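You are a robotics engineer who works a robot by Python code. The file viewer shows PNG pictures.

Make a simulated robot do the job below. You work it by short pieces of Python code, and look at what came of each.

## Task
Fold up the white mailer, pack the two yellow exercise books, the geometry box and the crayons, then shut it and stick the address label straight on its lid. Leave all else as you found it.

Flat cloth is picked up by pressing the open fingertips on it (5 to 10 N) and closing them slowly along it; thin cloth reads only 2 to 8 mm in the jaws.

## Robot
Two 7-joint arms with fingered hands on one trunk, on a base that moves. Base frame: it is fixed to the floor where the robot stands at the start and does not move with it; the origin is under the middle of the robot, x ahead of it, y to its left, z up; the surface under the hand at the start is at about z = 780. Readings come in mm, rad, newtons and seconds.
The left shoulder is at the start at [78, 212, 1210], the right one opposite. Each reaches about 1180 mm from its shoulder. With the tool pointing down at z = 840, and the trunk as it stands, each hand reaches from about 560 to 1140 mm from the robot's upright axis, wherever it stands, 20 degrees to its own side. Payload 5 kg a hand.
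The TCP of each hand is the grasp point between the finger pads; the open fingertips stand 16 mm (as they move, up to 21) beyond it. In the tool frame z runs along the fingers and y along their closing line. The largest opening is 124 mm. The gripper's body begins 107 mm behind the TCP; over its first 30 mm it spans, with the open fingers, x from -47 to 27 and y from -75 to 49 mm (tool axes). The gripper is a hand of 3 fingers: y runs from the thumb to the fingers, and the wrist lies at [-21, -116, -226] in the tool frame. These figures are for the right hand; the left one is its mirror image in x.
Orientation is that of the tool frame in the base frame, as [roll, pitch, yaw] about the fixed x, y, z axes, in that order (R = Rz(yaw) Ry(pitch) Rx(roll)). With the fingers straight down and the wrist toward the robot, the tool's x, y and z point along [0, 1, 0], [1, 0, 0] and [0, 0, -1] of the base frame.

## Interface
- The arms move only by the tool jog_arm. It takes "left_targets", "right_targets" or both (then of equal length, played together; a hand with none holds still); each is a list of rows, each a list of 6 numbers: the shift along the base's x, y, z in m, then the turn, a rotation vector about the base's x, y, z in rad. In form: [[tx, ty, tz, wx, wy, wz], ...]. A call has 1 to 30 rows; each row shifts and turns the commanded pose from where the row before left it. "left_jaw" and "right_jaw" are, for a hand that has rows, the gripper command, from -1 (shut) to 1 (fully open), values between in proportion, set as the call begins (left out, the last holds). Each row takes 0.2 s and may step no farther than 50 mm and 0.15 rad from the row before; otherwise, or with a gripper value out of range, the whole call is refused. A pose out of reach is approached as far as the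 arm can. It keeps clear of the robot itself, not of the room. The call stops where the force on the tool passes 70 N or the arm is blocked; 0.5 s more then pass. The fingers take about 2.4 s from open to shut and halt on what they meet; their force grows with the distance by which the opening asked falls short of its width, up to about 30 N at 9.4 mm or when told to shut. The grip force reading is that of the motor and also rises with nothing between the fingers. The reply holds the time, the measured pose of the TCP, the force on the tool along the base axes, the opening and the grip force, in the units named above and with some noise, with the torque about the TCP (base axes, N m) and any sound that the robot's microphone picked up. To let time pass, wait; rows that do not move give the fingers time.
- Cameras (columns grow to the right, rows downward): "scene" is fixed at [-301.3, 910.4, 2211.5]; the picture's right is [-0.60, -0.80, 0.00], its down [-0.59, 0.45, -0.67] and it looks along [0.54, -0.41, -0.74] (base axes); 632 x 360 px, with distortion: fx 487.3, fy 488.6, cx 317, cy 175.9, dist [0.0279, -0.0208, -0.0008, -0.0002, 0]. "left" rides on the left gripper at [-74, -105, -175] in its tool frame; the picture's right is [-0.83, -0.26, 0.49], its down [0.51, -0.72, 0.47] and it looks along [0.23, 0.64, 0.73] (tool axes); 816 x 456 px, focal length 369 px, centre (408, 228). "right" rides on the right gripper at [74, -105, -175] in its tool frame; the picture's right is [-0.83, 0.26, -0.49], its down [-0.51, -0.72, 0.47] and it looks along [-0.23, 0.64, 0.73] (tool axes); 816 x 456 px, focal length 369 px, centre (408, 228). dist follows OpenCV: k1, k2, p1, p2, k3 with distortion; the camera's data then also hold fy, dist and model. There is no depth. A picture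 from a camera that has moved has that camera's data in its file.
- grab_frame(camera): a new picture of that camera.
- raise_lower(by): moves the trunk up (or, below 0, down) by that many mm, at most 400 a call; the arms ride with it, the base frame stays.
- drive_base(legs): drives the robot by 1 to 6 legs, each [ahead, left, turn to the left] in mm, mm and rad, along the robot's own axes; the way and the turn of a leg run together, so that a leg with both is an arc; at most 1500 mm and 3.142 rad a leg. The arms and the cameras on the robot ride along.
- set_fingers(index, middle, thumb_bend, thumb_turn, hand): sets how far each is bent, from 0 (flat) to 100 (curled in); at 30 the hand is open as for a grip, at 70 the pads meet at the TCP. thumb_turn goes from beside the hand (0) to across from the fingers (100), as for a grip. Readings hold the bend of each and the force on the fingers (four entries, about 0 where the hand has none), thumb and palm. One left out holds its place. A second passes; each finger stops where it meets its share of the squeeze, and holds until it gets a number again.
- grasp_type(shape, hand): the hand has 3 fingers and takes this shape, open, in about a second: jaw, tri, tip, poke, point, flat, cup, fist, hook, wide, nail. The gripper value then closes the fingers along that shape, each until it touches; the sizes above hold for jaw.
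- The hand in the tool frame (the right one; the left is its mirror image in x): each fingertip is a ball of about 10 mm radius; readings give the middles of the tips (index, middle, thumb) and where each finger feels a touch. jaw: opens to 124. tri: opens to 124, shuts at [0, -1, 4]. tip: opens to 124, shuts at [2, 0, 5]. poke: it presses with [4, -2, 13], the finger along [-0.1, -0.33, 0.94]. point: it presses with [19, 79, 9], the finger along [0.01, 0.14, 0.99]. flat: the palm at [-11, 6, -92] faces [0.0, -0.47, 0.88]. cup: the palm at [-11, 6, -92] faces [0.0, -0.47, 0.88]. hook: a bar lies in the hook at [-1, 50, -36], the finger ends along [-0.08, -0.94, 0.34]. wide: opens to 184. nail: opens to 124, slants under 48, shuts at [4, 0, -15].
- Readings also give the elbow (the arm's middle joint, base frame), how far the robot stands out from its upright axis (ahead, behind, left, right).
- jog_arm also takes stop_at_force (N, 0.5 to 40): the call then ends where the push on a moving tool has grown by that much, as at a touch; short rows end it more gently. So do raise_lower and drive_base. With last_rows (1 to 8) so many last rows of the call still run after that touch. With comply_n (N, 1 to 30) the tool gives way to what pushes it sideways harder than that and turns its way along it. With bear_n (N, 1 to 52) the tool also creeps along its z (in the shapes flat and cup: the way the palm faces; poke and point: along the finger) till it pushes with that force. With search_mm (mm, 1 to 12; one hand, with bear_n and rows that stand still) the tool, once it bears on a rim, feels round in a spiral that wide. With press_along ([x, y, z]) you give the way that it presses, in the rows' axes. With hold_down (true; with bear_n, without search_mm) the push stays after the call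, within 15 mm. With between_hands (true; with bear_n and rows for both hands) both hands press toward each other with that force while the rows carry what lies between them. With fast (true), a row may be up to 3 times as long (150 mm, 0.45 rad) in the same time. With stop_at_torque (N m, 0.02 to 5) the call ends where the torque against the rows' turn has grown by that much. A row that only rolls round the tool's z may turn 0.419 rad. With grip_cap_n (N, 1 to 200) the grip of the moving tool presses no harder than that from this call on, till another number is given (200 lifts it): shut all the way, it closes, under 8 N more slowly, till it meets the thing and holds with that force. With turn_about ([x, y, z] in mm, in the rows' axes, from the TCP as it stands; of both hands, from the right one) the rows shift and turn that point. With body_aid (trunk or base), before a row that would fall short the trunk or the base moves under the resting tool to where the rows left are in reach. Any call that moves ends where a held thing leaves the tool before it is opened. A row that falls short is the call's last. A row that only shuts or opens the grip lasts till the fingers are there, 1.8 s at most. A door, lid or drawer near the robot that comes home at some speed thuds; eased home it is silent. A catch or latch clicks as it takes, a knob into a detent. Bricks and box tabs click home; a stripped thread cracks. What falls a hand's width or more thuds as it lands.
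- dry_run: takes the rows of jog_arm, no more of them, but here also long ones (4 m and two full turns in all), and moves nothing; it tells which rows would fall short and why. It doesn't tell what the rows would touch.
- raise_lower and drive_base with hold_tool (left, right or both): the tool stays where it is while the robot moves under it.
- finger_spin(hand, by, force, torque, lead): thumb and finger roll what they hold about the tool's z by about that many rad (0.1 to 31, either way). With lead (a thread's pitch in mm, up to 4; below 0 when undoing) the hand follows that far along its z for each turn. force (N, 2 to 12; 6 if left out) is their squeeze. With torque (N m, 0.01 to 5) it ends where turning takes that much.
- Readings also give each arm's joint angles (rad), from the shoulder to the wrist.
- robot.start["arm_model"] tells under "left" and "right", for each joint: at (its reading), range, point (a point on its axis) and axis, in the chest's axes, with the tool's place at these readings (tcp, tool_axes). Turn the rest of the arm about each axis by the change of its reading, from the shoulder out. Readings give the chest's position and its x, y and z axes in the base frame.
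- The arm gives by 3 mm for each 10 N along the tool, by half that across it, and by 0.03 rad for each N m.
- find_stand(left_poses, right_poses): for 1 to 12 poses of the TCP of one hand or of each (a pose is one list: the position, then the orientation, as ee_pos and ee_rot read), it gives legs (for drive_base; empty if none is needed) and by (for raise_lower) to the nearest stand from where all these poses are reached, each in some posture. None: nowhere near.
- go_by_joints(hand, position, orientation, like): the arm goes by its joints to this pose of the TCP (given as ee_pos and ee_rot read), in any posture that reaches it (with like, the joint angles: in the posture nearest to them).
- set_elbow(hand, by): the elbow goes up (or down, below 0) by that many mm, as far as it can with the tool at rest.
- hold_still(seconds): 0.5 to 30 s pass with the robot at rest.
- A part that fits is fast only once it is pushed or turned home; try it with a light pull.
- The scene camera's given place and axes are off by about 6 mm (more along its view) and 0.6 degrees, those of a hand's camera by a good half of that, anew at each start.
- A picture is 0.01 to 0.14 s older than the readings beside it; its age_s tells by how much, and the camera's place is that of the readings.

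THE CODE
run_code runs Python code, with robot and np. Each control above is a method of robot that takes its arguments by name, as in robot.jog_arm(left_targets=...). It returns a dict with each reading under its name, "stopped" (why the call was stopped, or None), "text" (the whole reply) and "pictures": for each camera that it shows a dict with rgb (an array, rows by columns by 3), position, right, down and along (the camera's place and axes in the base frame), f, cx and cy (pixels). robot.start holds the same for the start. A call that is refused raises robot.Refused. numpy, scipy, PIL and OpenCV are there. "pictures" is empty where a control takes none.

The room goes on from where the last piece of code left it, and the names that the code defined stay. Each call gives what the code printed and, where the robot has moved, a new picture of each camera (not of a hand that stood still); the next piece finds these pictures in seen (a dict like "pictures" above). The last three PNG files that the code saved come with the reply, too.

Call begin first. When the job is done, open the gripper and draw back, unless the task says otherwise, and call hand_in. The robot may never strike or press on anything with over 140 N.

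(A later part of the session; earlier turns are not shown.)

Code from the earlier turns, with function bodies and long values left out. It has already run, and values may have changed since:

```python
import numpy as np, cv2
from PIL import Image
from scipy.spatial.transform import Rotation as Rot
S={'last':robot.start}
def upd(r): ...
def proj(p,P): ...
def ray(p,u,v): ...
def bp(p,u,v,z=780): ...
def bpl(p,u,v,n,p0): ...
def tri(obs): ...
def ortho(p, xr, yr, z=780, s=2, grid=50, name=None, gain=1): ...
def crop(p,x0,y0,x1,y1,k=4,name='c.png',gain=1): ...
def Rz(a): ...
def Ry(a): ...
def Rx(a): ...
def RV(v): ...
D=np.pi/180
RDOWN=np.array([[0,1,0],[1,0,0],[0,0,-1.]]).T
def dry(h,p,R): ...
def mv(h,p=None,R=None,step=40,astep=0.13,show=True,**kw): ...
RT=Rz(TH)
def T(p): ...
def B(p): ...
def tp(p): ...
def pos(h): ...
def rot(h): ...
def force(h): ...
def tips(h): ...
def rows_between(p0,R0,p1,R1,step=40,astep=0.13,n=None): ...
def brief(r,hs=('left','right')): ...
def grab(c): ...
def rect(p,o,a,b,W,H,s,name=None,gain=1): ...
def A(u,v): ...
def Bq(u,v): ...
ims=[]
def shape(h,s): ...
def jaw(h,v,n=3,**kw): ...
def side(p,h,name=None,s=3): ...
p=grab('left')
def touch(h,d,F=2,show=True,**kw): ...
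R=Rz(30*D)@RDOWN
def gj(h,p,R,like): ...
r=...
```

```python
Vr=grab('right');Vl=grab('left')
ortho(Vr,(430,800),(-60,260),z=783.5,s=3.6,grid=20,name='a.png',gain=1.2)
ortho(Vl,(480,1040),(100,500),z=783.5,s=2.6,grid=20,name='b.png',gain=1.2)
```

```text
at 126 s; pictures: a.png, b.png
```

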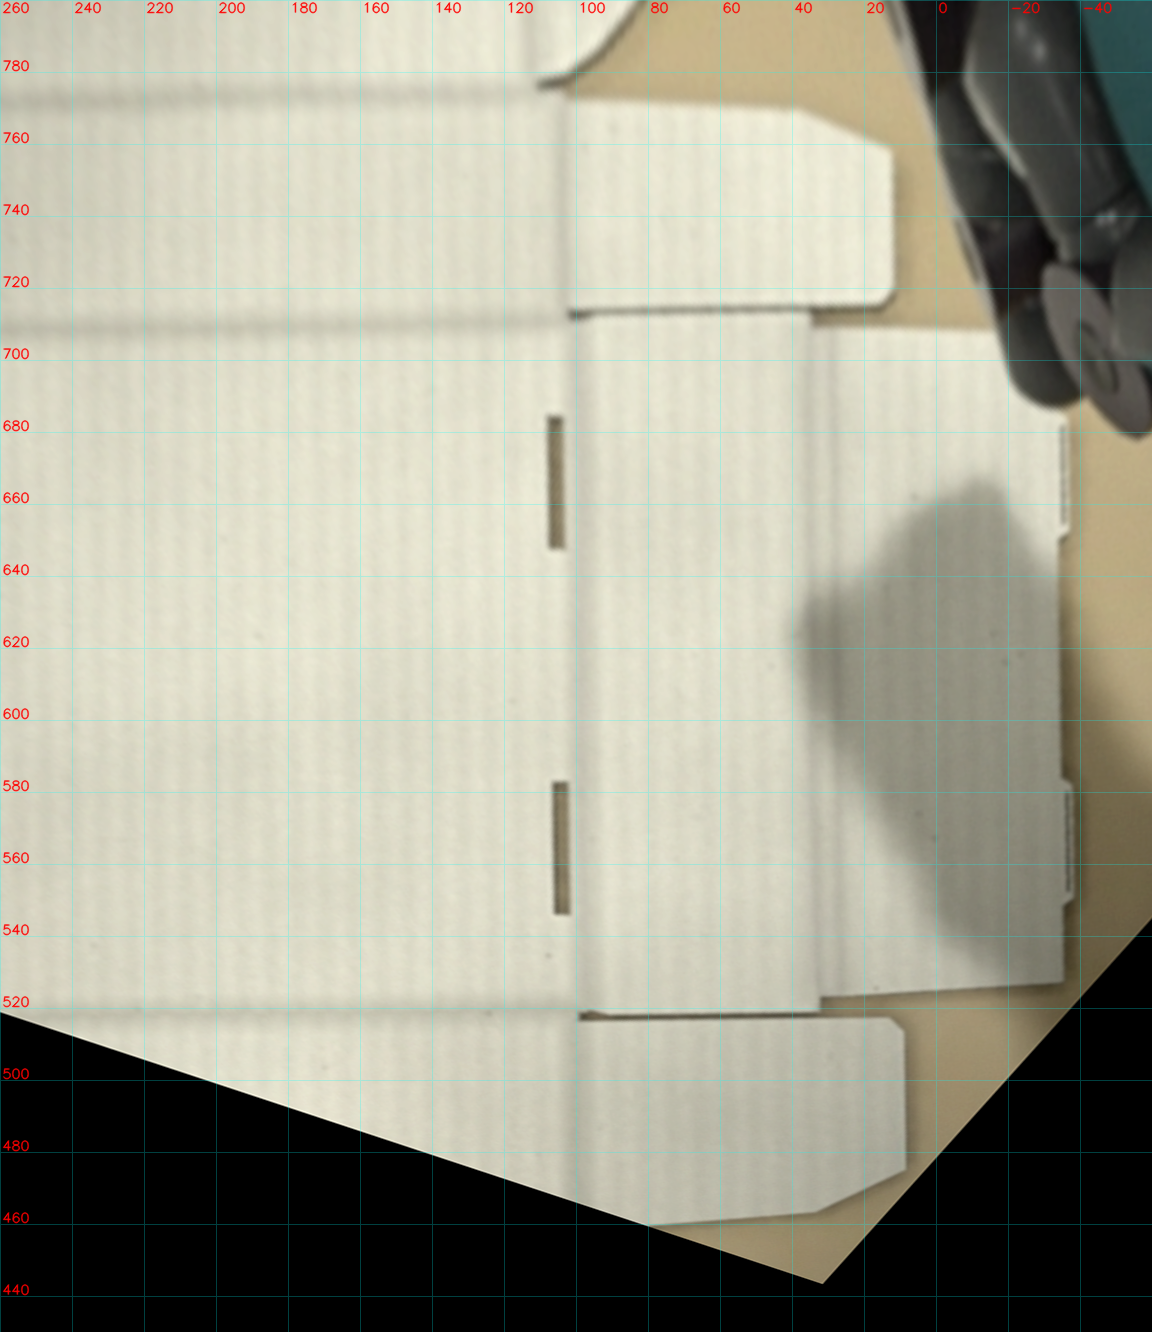

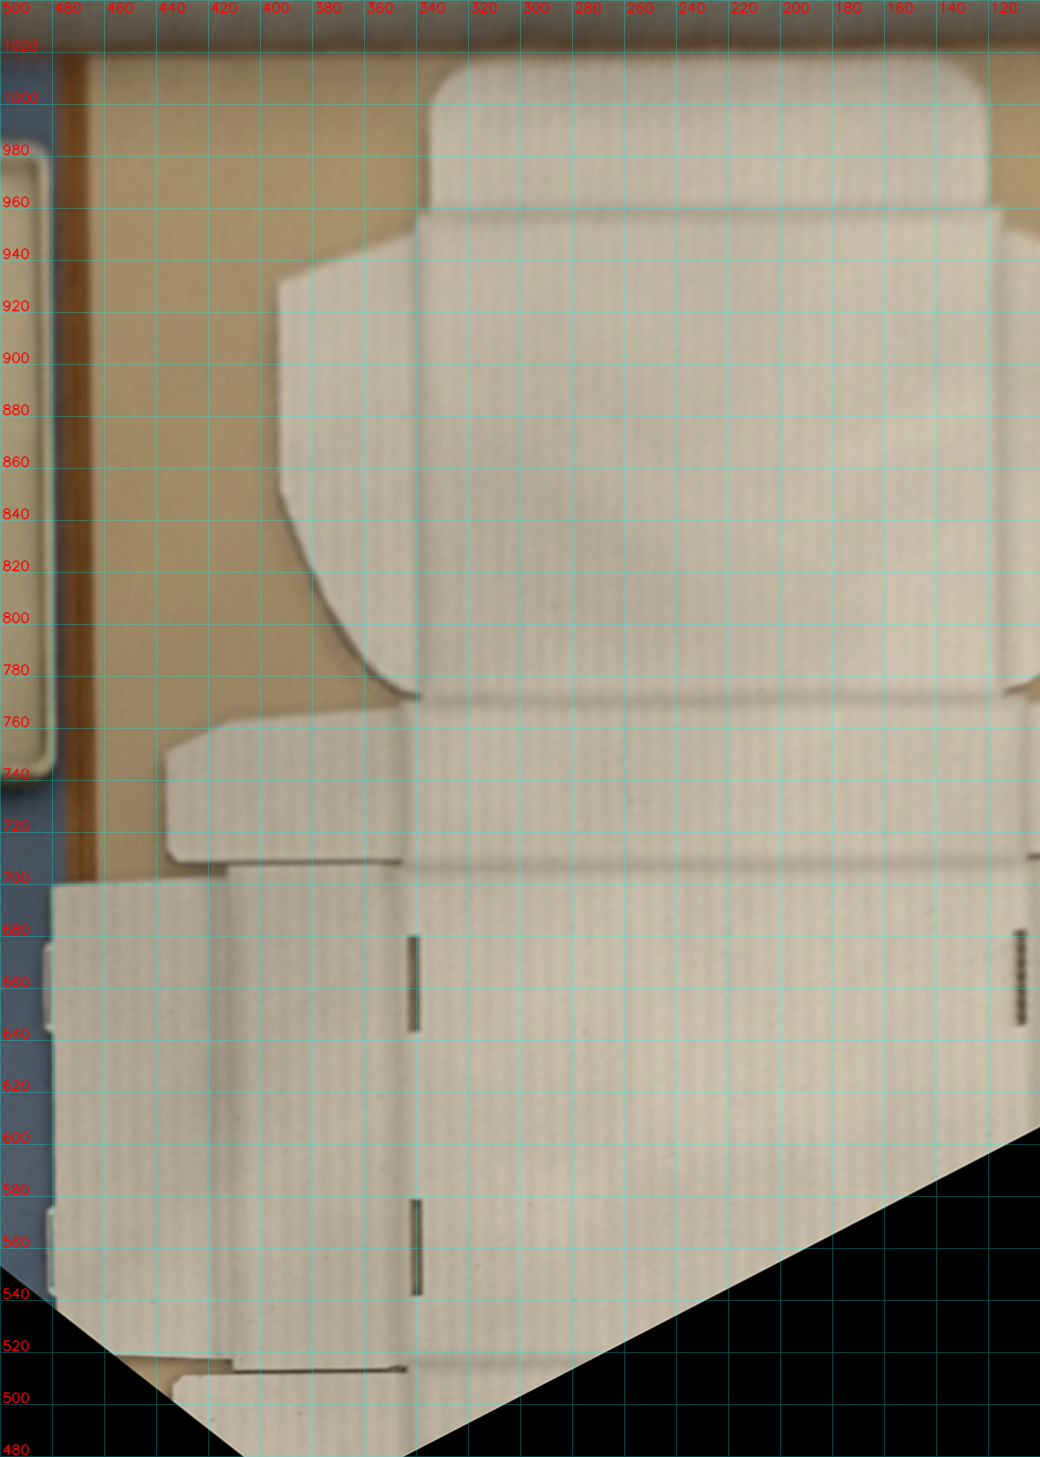

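```python
BX=dict(c=np.array([613,222.7,782.0]),yaw=0.85*D)
ANG=dict(front=0,back=0,lid=0,tuck=0,dL=0,dR=0,eFL=0,eFR=0,eBL=0,eBR=0,oL=0,oR=0,bL=0,bR=0,iL=0,iR=0)
def H(R=np.eye(3),t=(0,0,0)):
    M=np.eye(4);M[:3,:3]=R;M[:3,3]=t;return M
def panels(A=None,bx=None):
    A={**ANG,**(A or {})};bx=bx or BX
    M0=H(Rz(bx['yaw']),bx['c']);out={}
    def add(n,M,pts): out[n]=(np.c_[np.array(pts,float),np.zeros(len(pts)),np.ones(len(pts))]@M.T)[:,:3]; out['_'+n]=M
    add('floor',M0,[(-95.5,-124.3),(95.5,-124.3),(95.5,124.3),(-95.5,124.3)])
    Mf=M0@H(t=(-95.5,0,0))@H(Ry(A['front']*D)); add('front',Mf,[(0,-121.3),(0,121.3),(-62,121.3),(-62,-121.3)])
    Mb=M0@H(t=(95.5,0,0))@H(Ry(-A['back']*D)); add('back',Mb,[(0,-121.3),(0,121.3),(63.5,121.3),(63.5,-121.3)])
    Ml=Mb@H(t=(63.5,0,0))@H(Ry(-A['lid']*D)); add('lid',Ml,[(0,-112.5),(0,112.5),(187.5,112.5),(187.5,-112.5)])
    Mt=Ml@H(t=(187.5,0,0))@H(Ry(-A['tuck']*D)); add('tuck',Mt,[(0,-108),(0,108),(40,108),(53,102),(58,88),(58,-88),(53,-102),(40,-108)])
    for s,k in ((1,'L'),(-1,'R')):
        def m(pts): return [(x,s*y) for x,y in pts]
        add('eF'+k,Mf@H(t=(0,s*121.3,0))@H(Rx(s*A['eF'+k]*D)),m([(-3,0),(-3,87),(-7,91),(-45,91),(-57,66),(-61,0)]))
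        add('eB'+k,Mb@H(t=(0,s*121.3,0))@H(Rx(s*A['eB'+k]*D)),m([(3,0),(3,87),(7,91),(46,91),(58,66),(62,0)]))
        add('d'+k,Ml@H(t=(0,s*112.5,0))@H(Rx(s*A['d'+k]*D)),m([(2,0),(6,13),(18,25),(45,40),(82,54),(163,54),(181,0)]))
        Mo=M0@H(t=(0,s*124.3,0))@H(Rx(s*A['o'+k]*D)); add('o'+k,Mo,m([(-97,0),(97,0),(97,64.5),(-97,64.5)]))
        Mg=Mo@H(t=(0,s*64.5,0))@H(Rx(s*A['b'+k]*D)); add('b'+k,Mg,m([(-93,0),(93,0),(93,7),(-93,7)]))
        Mi=Mg@H(t=(0,s*7,0))@H(Rx(s*A['i'+k]*D)); add('i'+k,Mi,m([(-93,0),(93,0),(90,61.5),(68,61.5),(67,64),(35,64),(34,61.5),(-34,61.5),(-35,64),(-67,64),(-68,61.5),(-90,61.5)]))
        for j,x in enumerate((-51,51)): add('s'+k+str(j),M0,m([(x-18.5,115.5),(x+18.5,115.5),(x+18.5,120),(x-18.5,120)]))
    return out
def overlay(p,A=None,k=2,name='a.png',only=None,box=None,gain=1.15,bx=None,pts=None):
    im=cv2.resize(np.clip(p['rgb']*float(gain),0,255).astype(np.uint8),None,fx=k,fy=k,interpolation=cv2.INTER_CUBIC)
    for n,P in panels(A,bx).items():
        if n[0]=='_' or (only is not None and n not in only): continue
        uv=(proj(p,P)+.5)*k-.5
        if np.isnan(uv).any(): continue
        cv2.polylines(im,[np.round(np.clip(uv,-1e4,1e4)*8).astype(np.int32)],True,(255,0,0),1,cv2.LINE_AA,3)
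    for q in (pts if pts is not None else []):
        uv=(proj(p,q)+.5)*k
        if not np.isnan(uv).any(): cv2.circle(im,tuple(int(a) for a in uv),4,(0,255,0),1)
    if box: im=im[int(box[1]*k):int(box[3]*k),int(box[0]*k):int(box[2]*k)]
    if name: Image.fromarray(im).save(name)
    return im
def W(x,y,z=0):  # blank frame -> table frame; z from the board's middle plane
    return BX['c']+Rz(BX['yaw'])@np.array([x,y,z],float)
overlay(Vr,name='a.png');
dry('right',[465,170,790],RDOWN)
dry('right',[465,170,790],Rz(25*D)@RDOWN)
dry('left',[600,290,800],Rz(-50*D)@RDOWN)
```

```text
every row is in reach
right fingertips at the last pose, as now bent (base frame): [[416.0, 273.0, 786.0], [416.0, 255.0, 847.0], [411.0, 276.0, 840.0]]
every row is in reach
right fingertips at the last pose, as now bent (base frame): [[414.0, 273.0, 786.0], [421.0, 256.0, 847.0], [408.0, 273.0, 840.0]]
every row is in reach
left fingertips at the last pose, as now bent (base frame): [[571.0, 366.0, 797.0], [587.0, 385.0, 796.0], [463.0, 460.0, 799.0]]
at 126 s; pictures: scene, a.png
```

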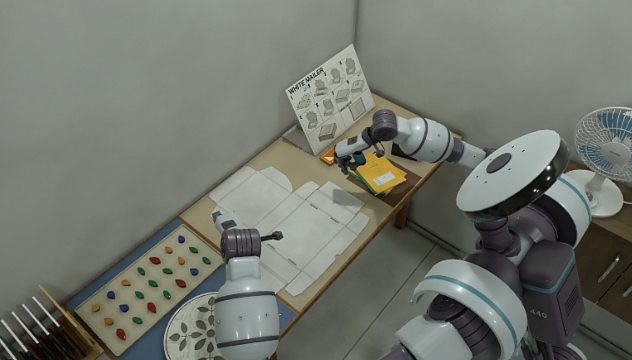

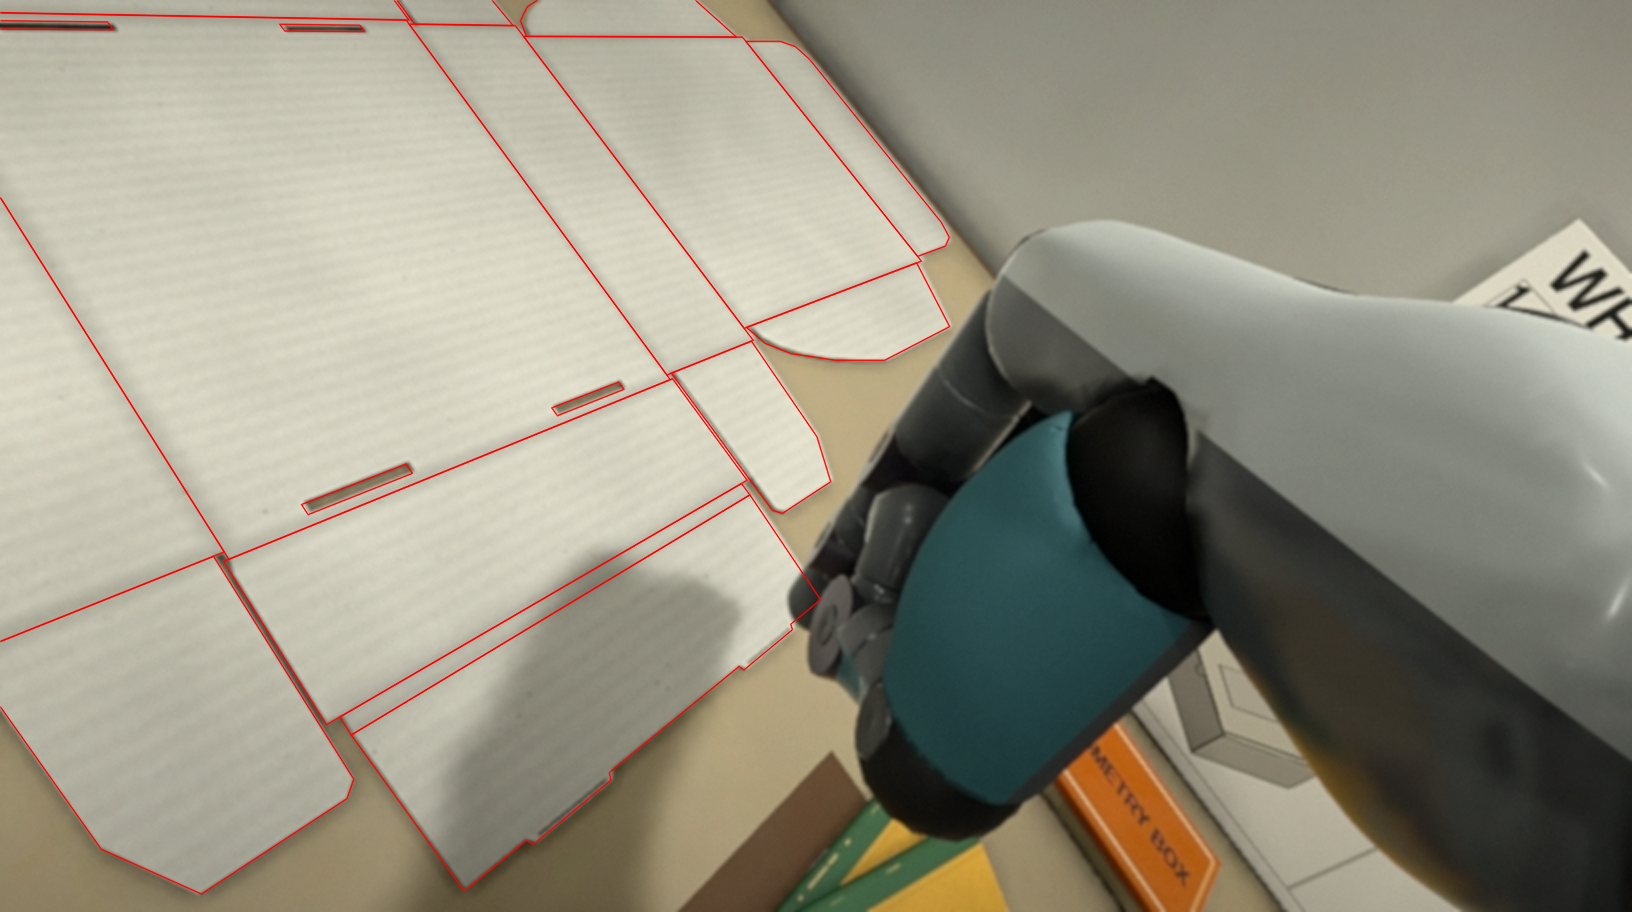

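```python
shape('left','poke')
RL=Rz(-55*D)@RDOWN
def tipto(h,i,P,R=None,**kw):
    R=rot(h) if R is None else R
    off=np.array(S['last'][h+'_fingertips'][i]); return mv(h,np.array(P,float)-R@off,R,**kw)
def pin(h,F=6,n=4,show=True,**kw):
    r=upd(robot.jog_arm(**{h+'_targets':[[0]*6]*n},bear_n=F,hold_down=True,press_along=[0,0,-1],**kw))
    if show: brief(r,(h,))
    return r
r=tipto('left',0,W(-30,70,70),RL,step=30)
r=tipto('left',0,W(-30,70,16),RL,step=20)
r=pin('left',8)
shape('right','nail')
r=jaw('right',-0.4); print(r['right_fingertips'],r['right_bend'])
r=upd(robot.set_fingers(index=10,hand='right')); print(r['right_fingertips'],r['right_bend'],r['right_shape'])
r=tipto('right',2,W(-175,-50,60),Rz(10*D)@RDOWN,step=30)
```

```text
poke [[-5.0, 1.6, 4.1], [12.0, -3.8, -57.0], [-9.8, -4.4, -50.1]] [71.0, 93.0, 100.0, 100.0] 0.2
t=131.2 stopped=None
 left: p=[586.6 297.5 857.3] rv=[  0.2   0.1 -54.8] F=[-0.3 -0.7  0.7] w=0.2 gf=0.0 ff=[0.1, 0.0, 0.0, 0.0, 0.0, 0.0] elb=[243. 711. 966.]
t=132.2 stopped=None
 left: p=[583.  296.1 802.2] rv=[ -0.1  -0.  -55. ] F=[0.5 0.6 0.8] w=0.2 gf=0.0 ff=[0.0, 0.1, 0.1, 0.0, 0.0, 0.0] elb=[225. 710. 944.]
t=133.5 stopped=None
 left: p=[582.8 295.2 797.3] rv=[ -0.3  -0.2 -55. ] F=[0.8 0.  7.2] w=0.2 gf=0.0 ff=[7.9, 0.0, 0.0, 0.0, 0.0, 0.0] elb=[226. 706. 946.]
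  ! left_touch: [[-7.8, 4.4, 14.7], -, -]
nail [[1.2, 70.9, 3.2], [-12.3, -3.5, -57.2], [0.7, -72.5, 1.3]] [30.0, 93.0, 14.0, 97.0] 119.9
[[4.2, 28.6, -14.0], [-12.3, -3.5, -57.2], [3.2, -29.8, -16.5]] [70.0, 93.0, 50.0, 100.0]
[[10.7, 63.4, -4.9], [-12.3, -3.5, -57.2], [3.2, -29.8, -16.5]] [39.0, 93.0, 50.0, 100.0] fingers
t=141.5 stopped=None
 right: p=[470.6 171.8 825.6] rv=[ 0.2  0.1 10.4] F=[ 0.4 -0.2 -0.2] w=121.8 gf=0.1 ff=[0.0, 0.0, 0.1, 0.1, 0.0, 0.0] elb=[ 209. -220.  831.]
  ! left_touch: [[-10.7, -7.7, 11.3], -, -]
at 142 s; pictures: scene, right, left
```

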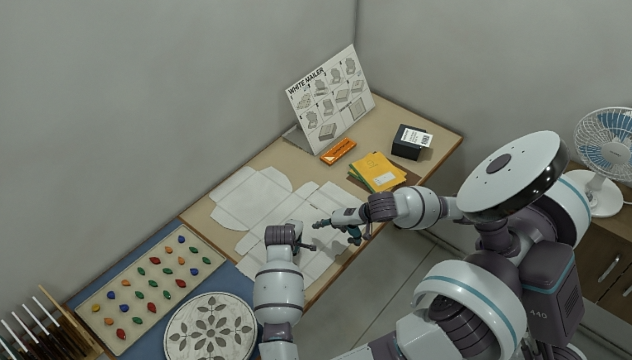

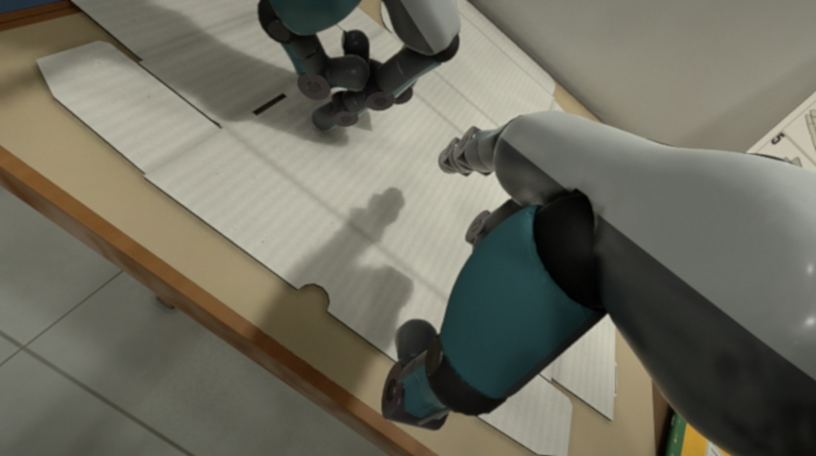

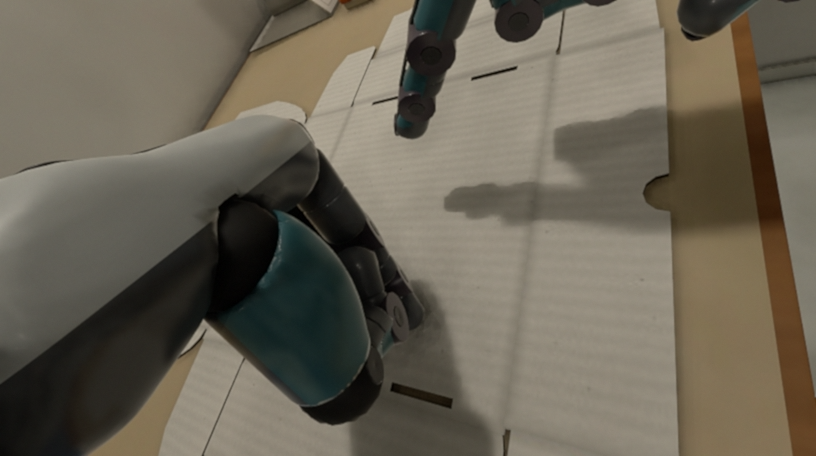

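```python
r=upd(robot.hold_still(seconds=1)); brief(r); print(r['left_fingertips'],r['left_bend'],r['right_fingertips'],r['right_bend']); print(tips('left')[0],tips('right'))
p=grab('left'); overlay(p,name='a.png');
```

```text
t=142.5 stopped=None
 left: p=[582.7 295.6 794.1] rv=[ -0.3   0.1 -55. ] F=[ 1.1 -0.8  7.6] w=0.2 gf=0.0 ff=[7.7, 0.0, 0.1, 0.0, 0.0, 0.1] elb=[224. 711. 942.]
 right: p=[470.8 171.9 825.5] rv=[ 0.2  0.1 10.4] F=[-0.7 -0.1  0.4] w=119.1 gf=0.0 ff=[0.0, 0.0, 0.0, 0.1, 0.0, 0.0] elb=[ 209. -220.  831.]
  ! left_touch: [[-10.7, -8.3, 10.8], -, -]
[[-6.2, -9.1, -1.0], [12.0, -3.8, -57.0], [-7.7, -4.8, -50.6]] [74.0, 93.0, 100.0, 100.0] [[12.7, 103.8, -14.7], [-12.3, -3.5, -57.2], [3.2, -29.8, -16.5]] [9.0, 93.0, 39.0, 99.0]
[572.38030942 299.46003633 795.11649314] [[570.6387532  203.00292898 840.08534757]
 [469.69830232 158.91984616 882.65584423]
 [440.94257452 169.57462423 842.06010772]]
at 143 s; pictures: scene, a.png
```

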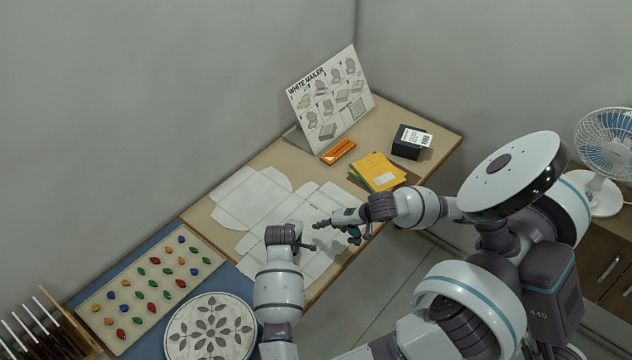

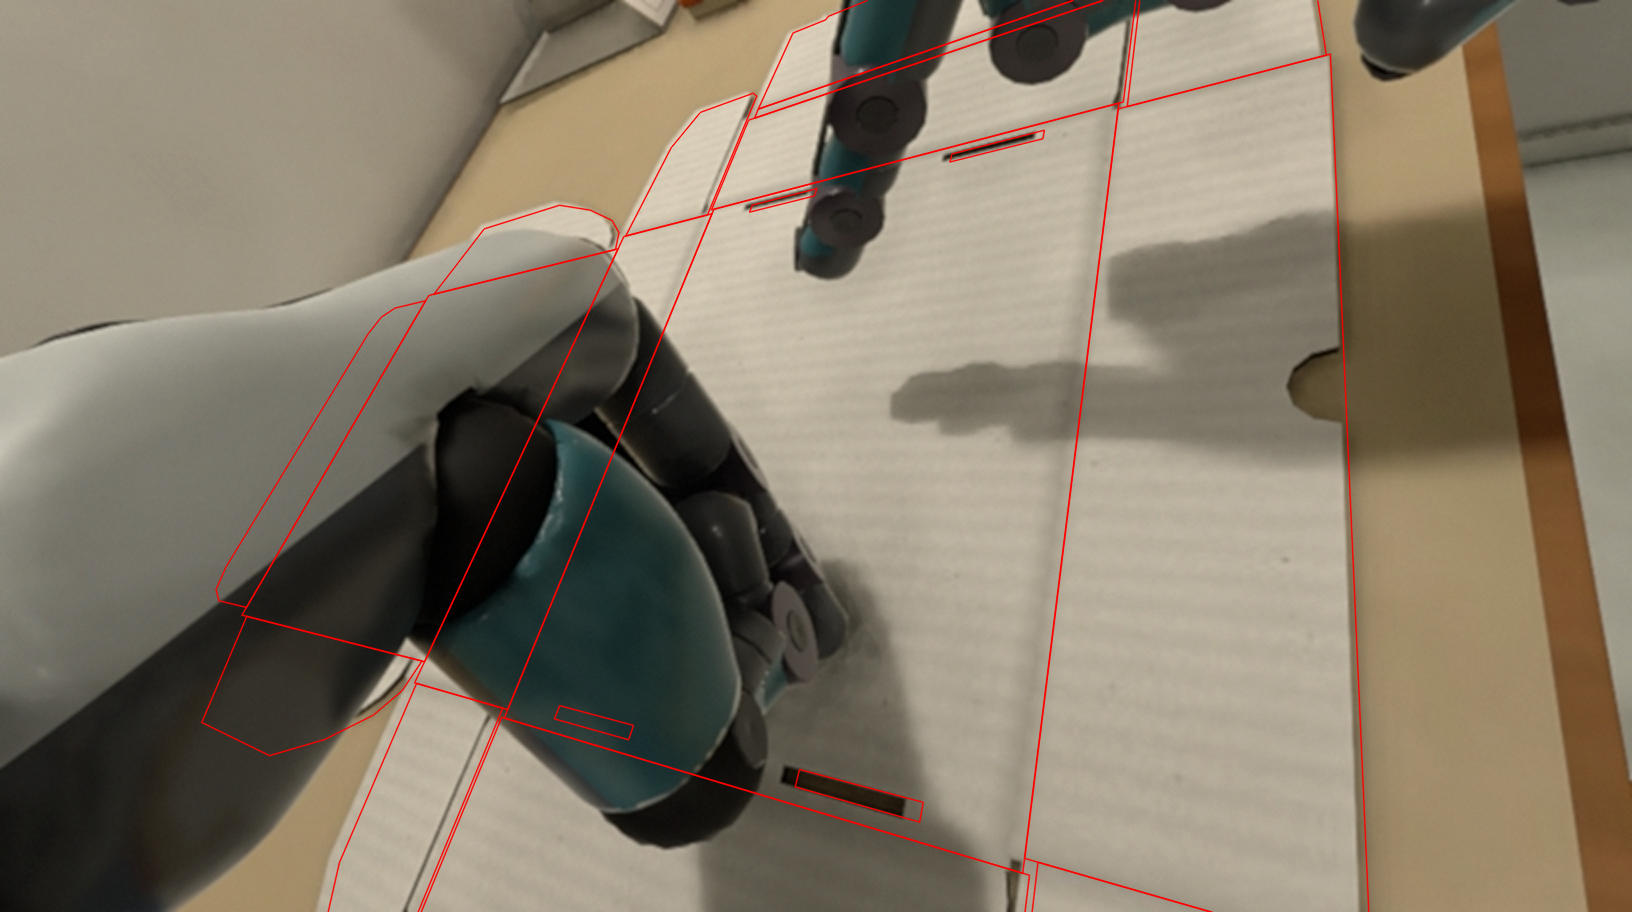

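```python
r=mv('left',pos('left')+[0,0,25])
shape('left','poke')
RL=Rz(-55*D)@Ry(-22*D)@RDOWN
r=tipto('left',0,W(-30,70,30),RL,step=20)
r=tipto('left',0,W(-30,70,15),RL,step=20)
r=pin('left',7)
r=tipto('right',2,W(-175,-50,18),None,step=20)
r=touch('right',[0,0,-14],1.5); print(tips('right')[2], r.get('right_touch'))
r=upd(robot.hold_still(seconds=0.5)); brief(r); print(tips('right')[2],r['left_fingertips'])
p=grab('left'); crop(p,560,0,816,200,5,'a.png',1.3)
```

```text
t=143.2 stopped=None
 left: p=[582.1 297.2 815.1] rv=[ -0.1  -0.  -55. ] F=[-0.1 -0.5  0.5] w=0.2 gf=0.0 ff=[0.0, 0.1, 0.0, 0.1, 0.0, 0.0] elb=[229. 714. 949.]
poke [[-4.4, 0.9, 3.8], [12.0, -3.8, -57.0], [-7.7, -4.8, -50.6]] [71.0, 93.0, 100.0, 100.0] 0.2
t=145.6 stopped=None
 left: p=[584.7 297.2 815.2] rv=[-10.7 -20.3 -54.4] F=[0.  0.6 0. ] w=0.2 gf=0.1 ff=[0.1, 0.0, 0.0, 0.0, 0.0, 0.0] elb=[152. 744. 927.]
t=146.2 stopped=None
 left: p=[583.8 295.3 798.4] rv=[-10.7 -20.2 -54.4] F=[-0.1  0.5 -0.6] w=0.2 gf=0.2 ff=[0.1, 0.0, 0.0, 0.1, 0.0, 0.0] elb=[146. 741. 924.]
t=147.5 stopped=None
 left: p=[585.7 294.3 795. ] rv=[-10.6 -20.7 -54.3] F=[-0.6  0.6  7.2] w=0.2 gf=0.1 ff=[7.5, 0.0, 0.1, 0.0, 0.1, 0.0] elb=[147. 740. 922.]
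  ! left_touch: [[-8.2, 5.0, 15.0], -, -]
t=148.6 stopped=None
 right: p=[468.5 172.  784.8] rv=[ 0.2  0.2 10.4] F=[-0.2  0.3 -0.2] w=119.7 gf=0.1 ff=[0.0, 0.0, 0.0, 0.1, 0.1, 0.0] elb=[ 184. -227.  821.]
  ! left_touch: [[-8.8, 4.1, 14.6], -, -]
t=150.4 stopped=stopped in row 7 (right hand): the force on the tool changed by as much as was asked; the commanded pose now lies on the row's line, as far along as the tool got
 right: p=[467.7 172.2 774.3] rv=[ 0.2  0.2 10.4] F=[-0.7 -0.4 -0.1] w=123.0 gf=0.6 ff=[0.0, 0.0, 0.0, 0.0, 0.6, 0.0] elb=[ 178. -232.  819.]
  ! left_touch: [[-8.3, 4.9, 14.6], -, -]
  ! right_touch: [-, -, [3.1, -28.8, -5.2]]
[437.86323359 169.87274237 790.91962147] [None, None, [3.1, -28.8, -5.2]]
t=150.9 stopped=None
 left: p=[585.9 294.  795.1] rv=[-10.8 -20.7 -54.4] F=[ 1.3 -0.9  8.5] w=0.2 gf=0.1 ff=[7.3, 0.0, 0.0, 0.0, 0.1, 0.0] elb=[147. 740. 922.]
 right: p=[467.9 172.3 774.5] rv=[ 0.2  0.1 10.4] F=[ 1.3 -0.4 -0.2] w=122.1 gf=0.2 ff=[0.3, 0.1, 0.0, 0.1, 0.1, 0.0] elb=[ 177. -231.  819.]
  ! left_touch: [[-8.5, 4.0, 14.4], -, -]
[438.06970711 170.01805727 791.06010772] [[-3.8, 1.9, 4.5], [12.0, -3.8, -57.0], [-7.7, -4.8, -50.6]]
at 151 s; pictures: scene, right, left, a.png
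```

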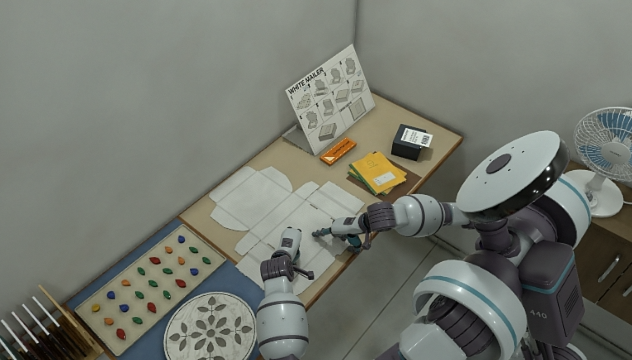

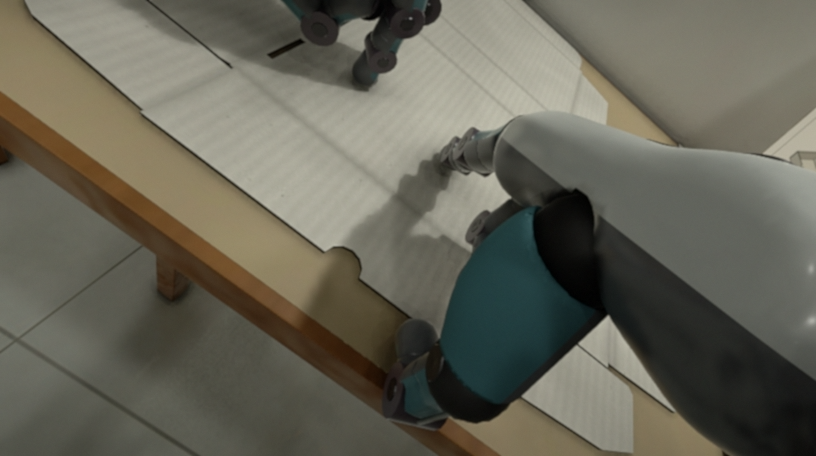

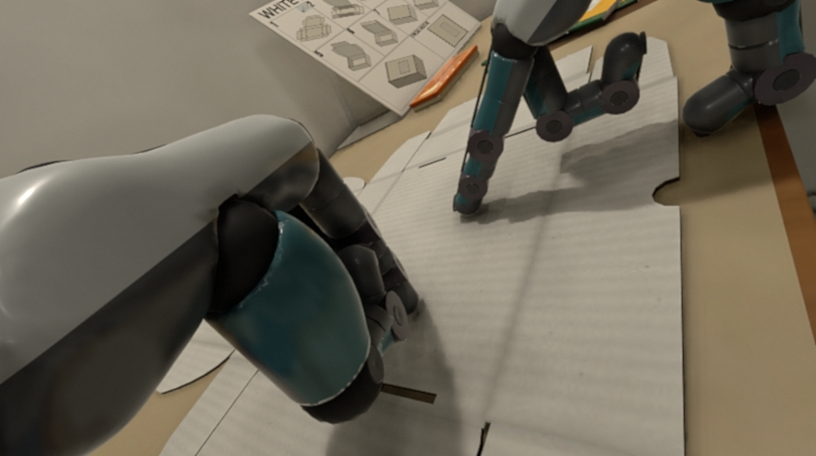

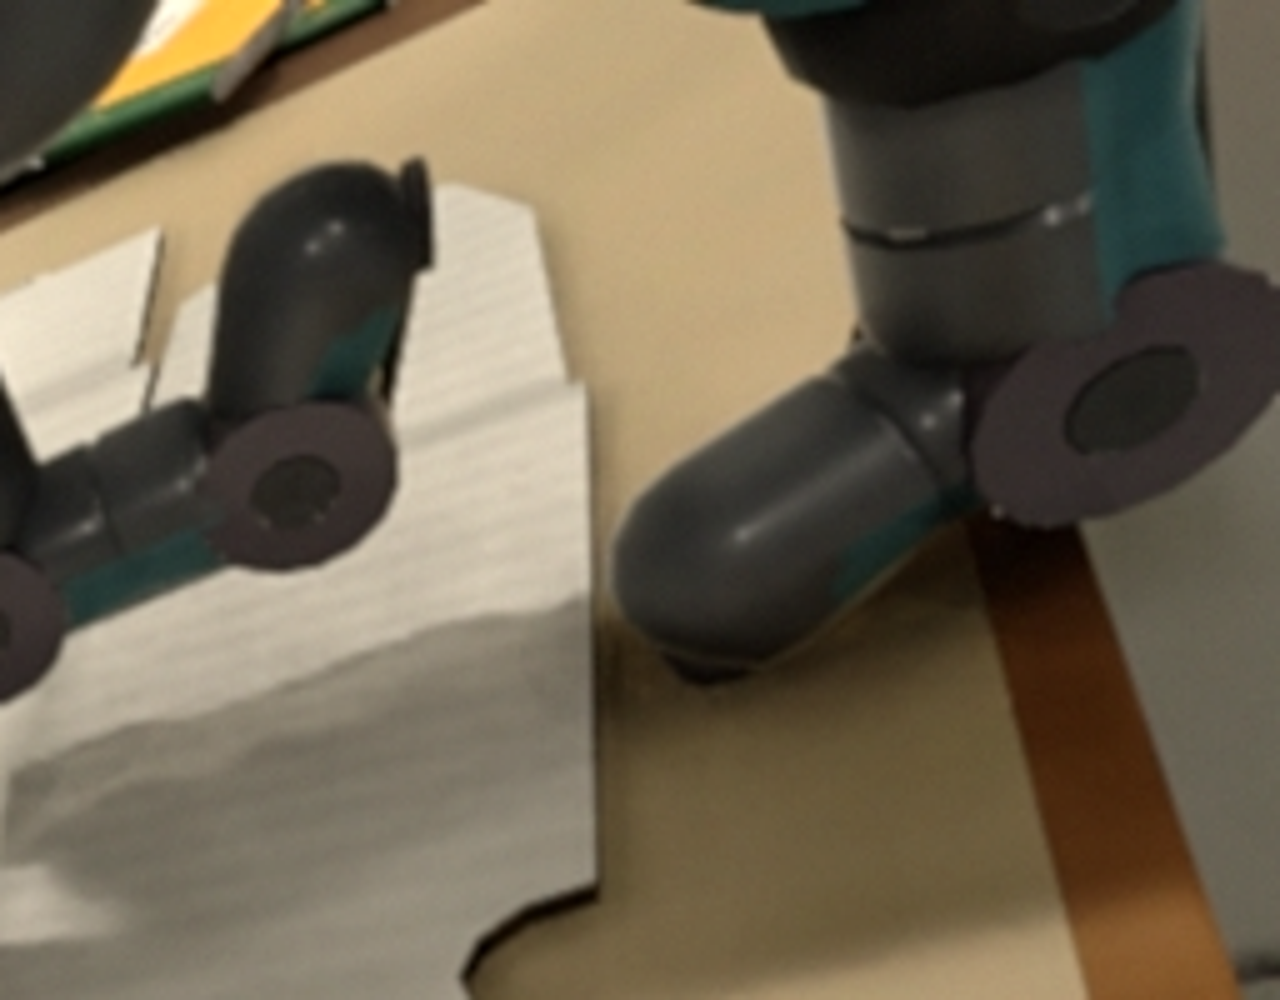

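```python
r=upd(robot.set_fingers(index=0,hand='right')); r=upd(robot.hold_still(seconds=0.5)); print(r['right_fingertips'])
def rel(h,d,n=None,show=True,w=(0,0,0),**kw):
    d=np.array(d,float); n=n or max(1,int(np.ceil(np.linalg.norm(d)/8)))
    rows=[[float(a) for a in list(B(d)/n/1000)+list(B(w)/n)]]*n
    r=upd(robot.jog_arm(**{h+'_targets':rows},**kw))
    if show: st(h)
    return r
def st(h,i=None):
    r=S['last']; i=i if i is not None else S.get('i'+h,0)
    print(f"{h} tip={tips(h)[i].round(1)} F={force(h).round(1)} ff={r[h+'_finger forces']} touch={r.get(h+'_touch')} {r['stopped'] or ''}", *[l for l in r['text'].split('\n') if any(w in l for w in ('sound','click','thud','heard','leant','short'))])
S['iright']=2
r=rel('right',[0,0,-0.8])
for k in range(7):
    r=rel('right',[2.5,0,0],n=2)
    if r['right_finger forces'][4]>4: break
p=grab('left'); crop(p,560,0,816,200,5,'a.png',1.3)
```

```text
[[16.1, 120.2, -32.3], [-12.3, -3.5, -57.2], [3.2, -29.8, -16.5]]
right tip=[437.8 169.7 790.5] F=[-0.7 -0.1  0.7] ff=[0.0, 0.0, 0.0, 0.0, 1.1, 0.0] touch=[None, None, [3.2, -28.7, -6.3]] 
right tip=[442.3 169.7 790.8] F=[-0.9  0.6  2.4] ff=[0.0, 0.0, 0.0, 0.0, 1.9, 0.1] touch=[None, None, [2.8, -29.9, -5.8]] 
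right tip=[444.3 170.8 791.2] F=[-0.9 -0.1  1. ] ff=[0.0, 0.0, 0.0, 0.0, 1.7, 0.0] touch=[None, None, [-0.3, -25.9, -5.8]] 
right tip=[444.9 170.6 789.7] F=[-1.9  0.2  1.5] ff=[0.0, 0.1, 0.0, 0.0, 5.2, 0.1] touch=[None, None, [2.1, -26.2, -6.2]]
at 155 s; pictures: scene, right, a.png
```

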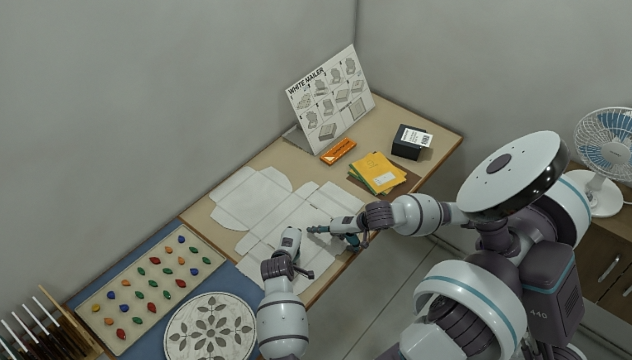

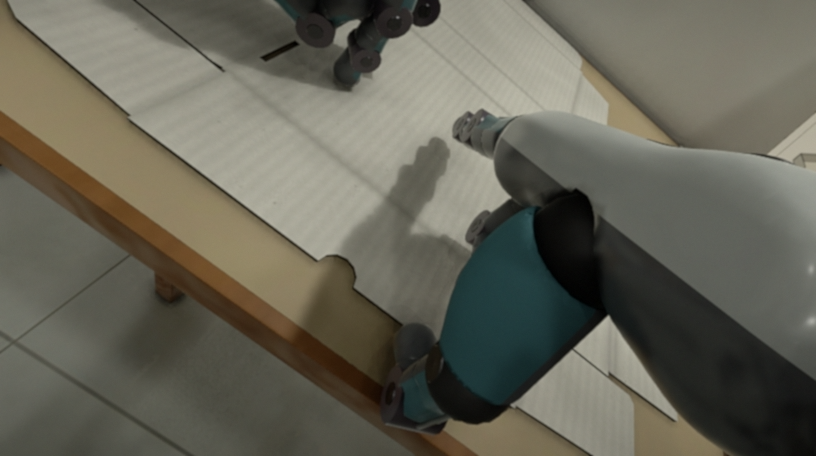

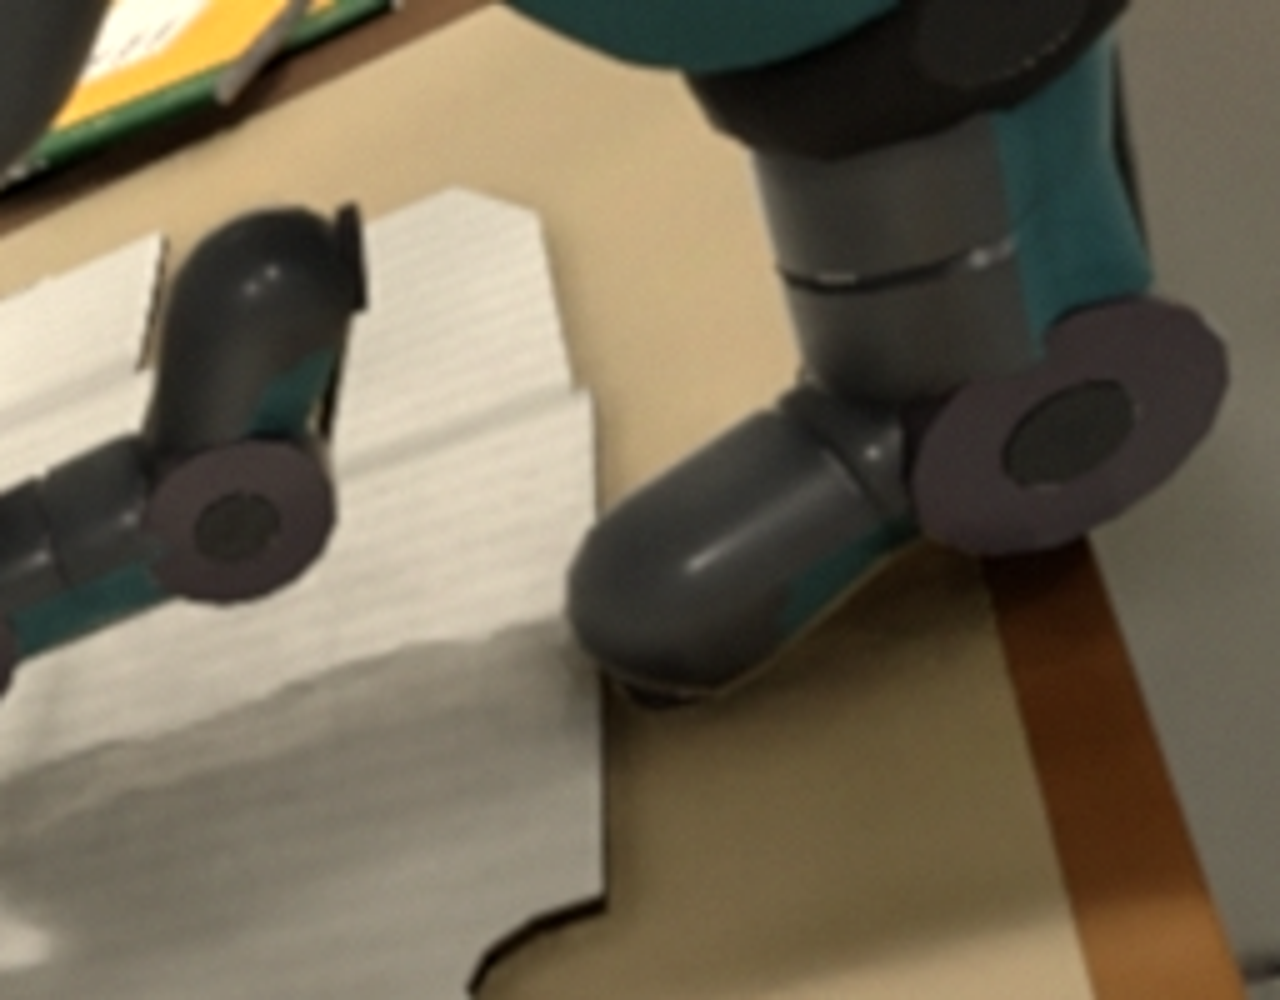

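```python
r=rel('right',[0,0,0.6])
for k in range(6):
    r=rel('right',[2,0,0],n=2)
    if force('right')[0]<-3.5: break
r=upd(robot.hold_still(seconds=0.5)); st('right'); print(r['right_mean force'], r['left_mean force'])
p=grab('left'); crop(p,560,0,816,200,5,'a.png',1.3)
```

```text
right tip=[445.1 170.4 789.9] F=[-2.9  1.   2.4] ff=[0.0, 0.1, 0.0, 0.0, 5.0, 0.1] touch=[None, None, [-0.1, -28.0, -5.9]] 
right tip=[446.7 168.2 790.5] F=[-5.1  0.9  2.9] ff=[0.0, 0.0, 0.0, 0.1, 5.4, 0.0] touch=[None, None, [0.3, -26.5, -5.7]] 
right tip=[446.7 168.3 790.5] F=[-2.6 -0.1  2.1] ff=[0.1, 0.1, 0.0, 0.1, 6.1, 0.1] touch=[None, None, [2.3, -26.1, -6.1]] 
[-3.6, -0.81, 2.4] [2.25, -0.13, 7.07]
at 157 s; pictures: scene, a.png
```

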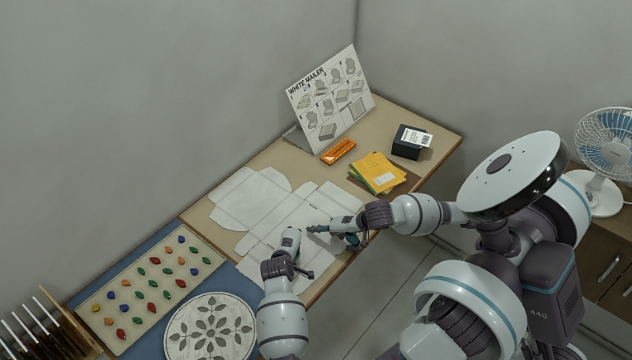

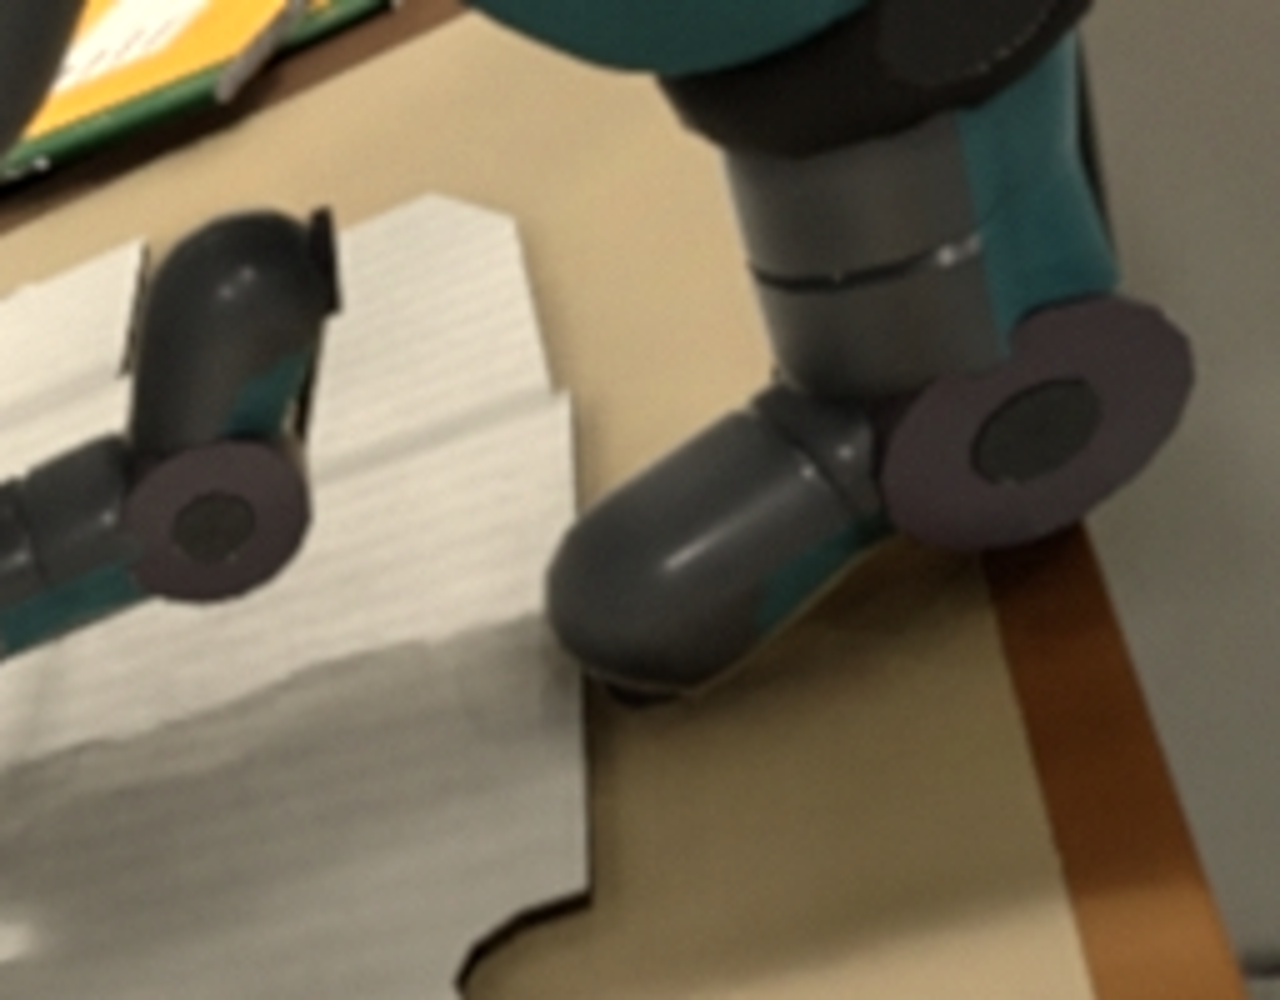

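```python
r=rel('right',[0.8,0,6],n=3)
r=rel('right',[1.5,0,7],n=3)
r=upd(robot.hold_still(seconds=0.5)); st('right'); print(r['right_mean force'], r['left_mean force'])
p=grab('left'); crop(p,560,0,816,200,5,'a.png',1.3)
```

```text
right tip=[449.1 168.9 796.9] F=[ 0.2  0.5 -0.1] ff=[0.0, 0.0, 0.1, 0.0, 0.0, 0.1] touch=None 
right tip=[452.7 169.7 802.5] F=[ 0.4  0.3 -0.3] ff=[0.0, 0.1, 0.0, 0.0, 0.0, 0.0] touch=None 
right tip=[451.9 169.3 804. ] F=[-0.5  0.3 -0.5] ff=[0.0, 0.1, 0.1, 0.1, 0.0, 0.0] touch=None 
[-0.19, 0.17, 0.2] [-2.51, 0.45, 7.51]
at 160 s; pictures: scene, right, a.png
```

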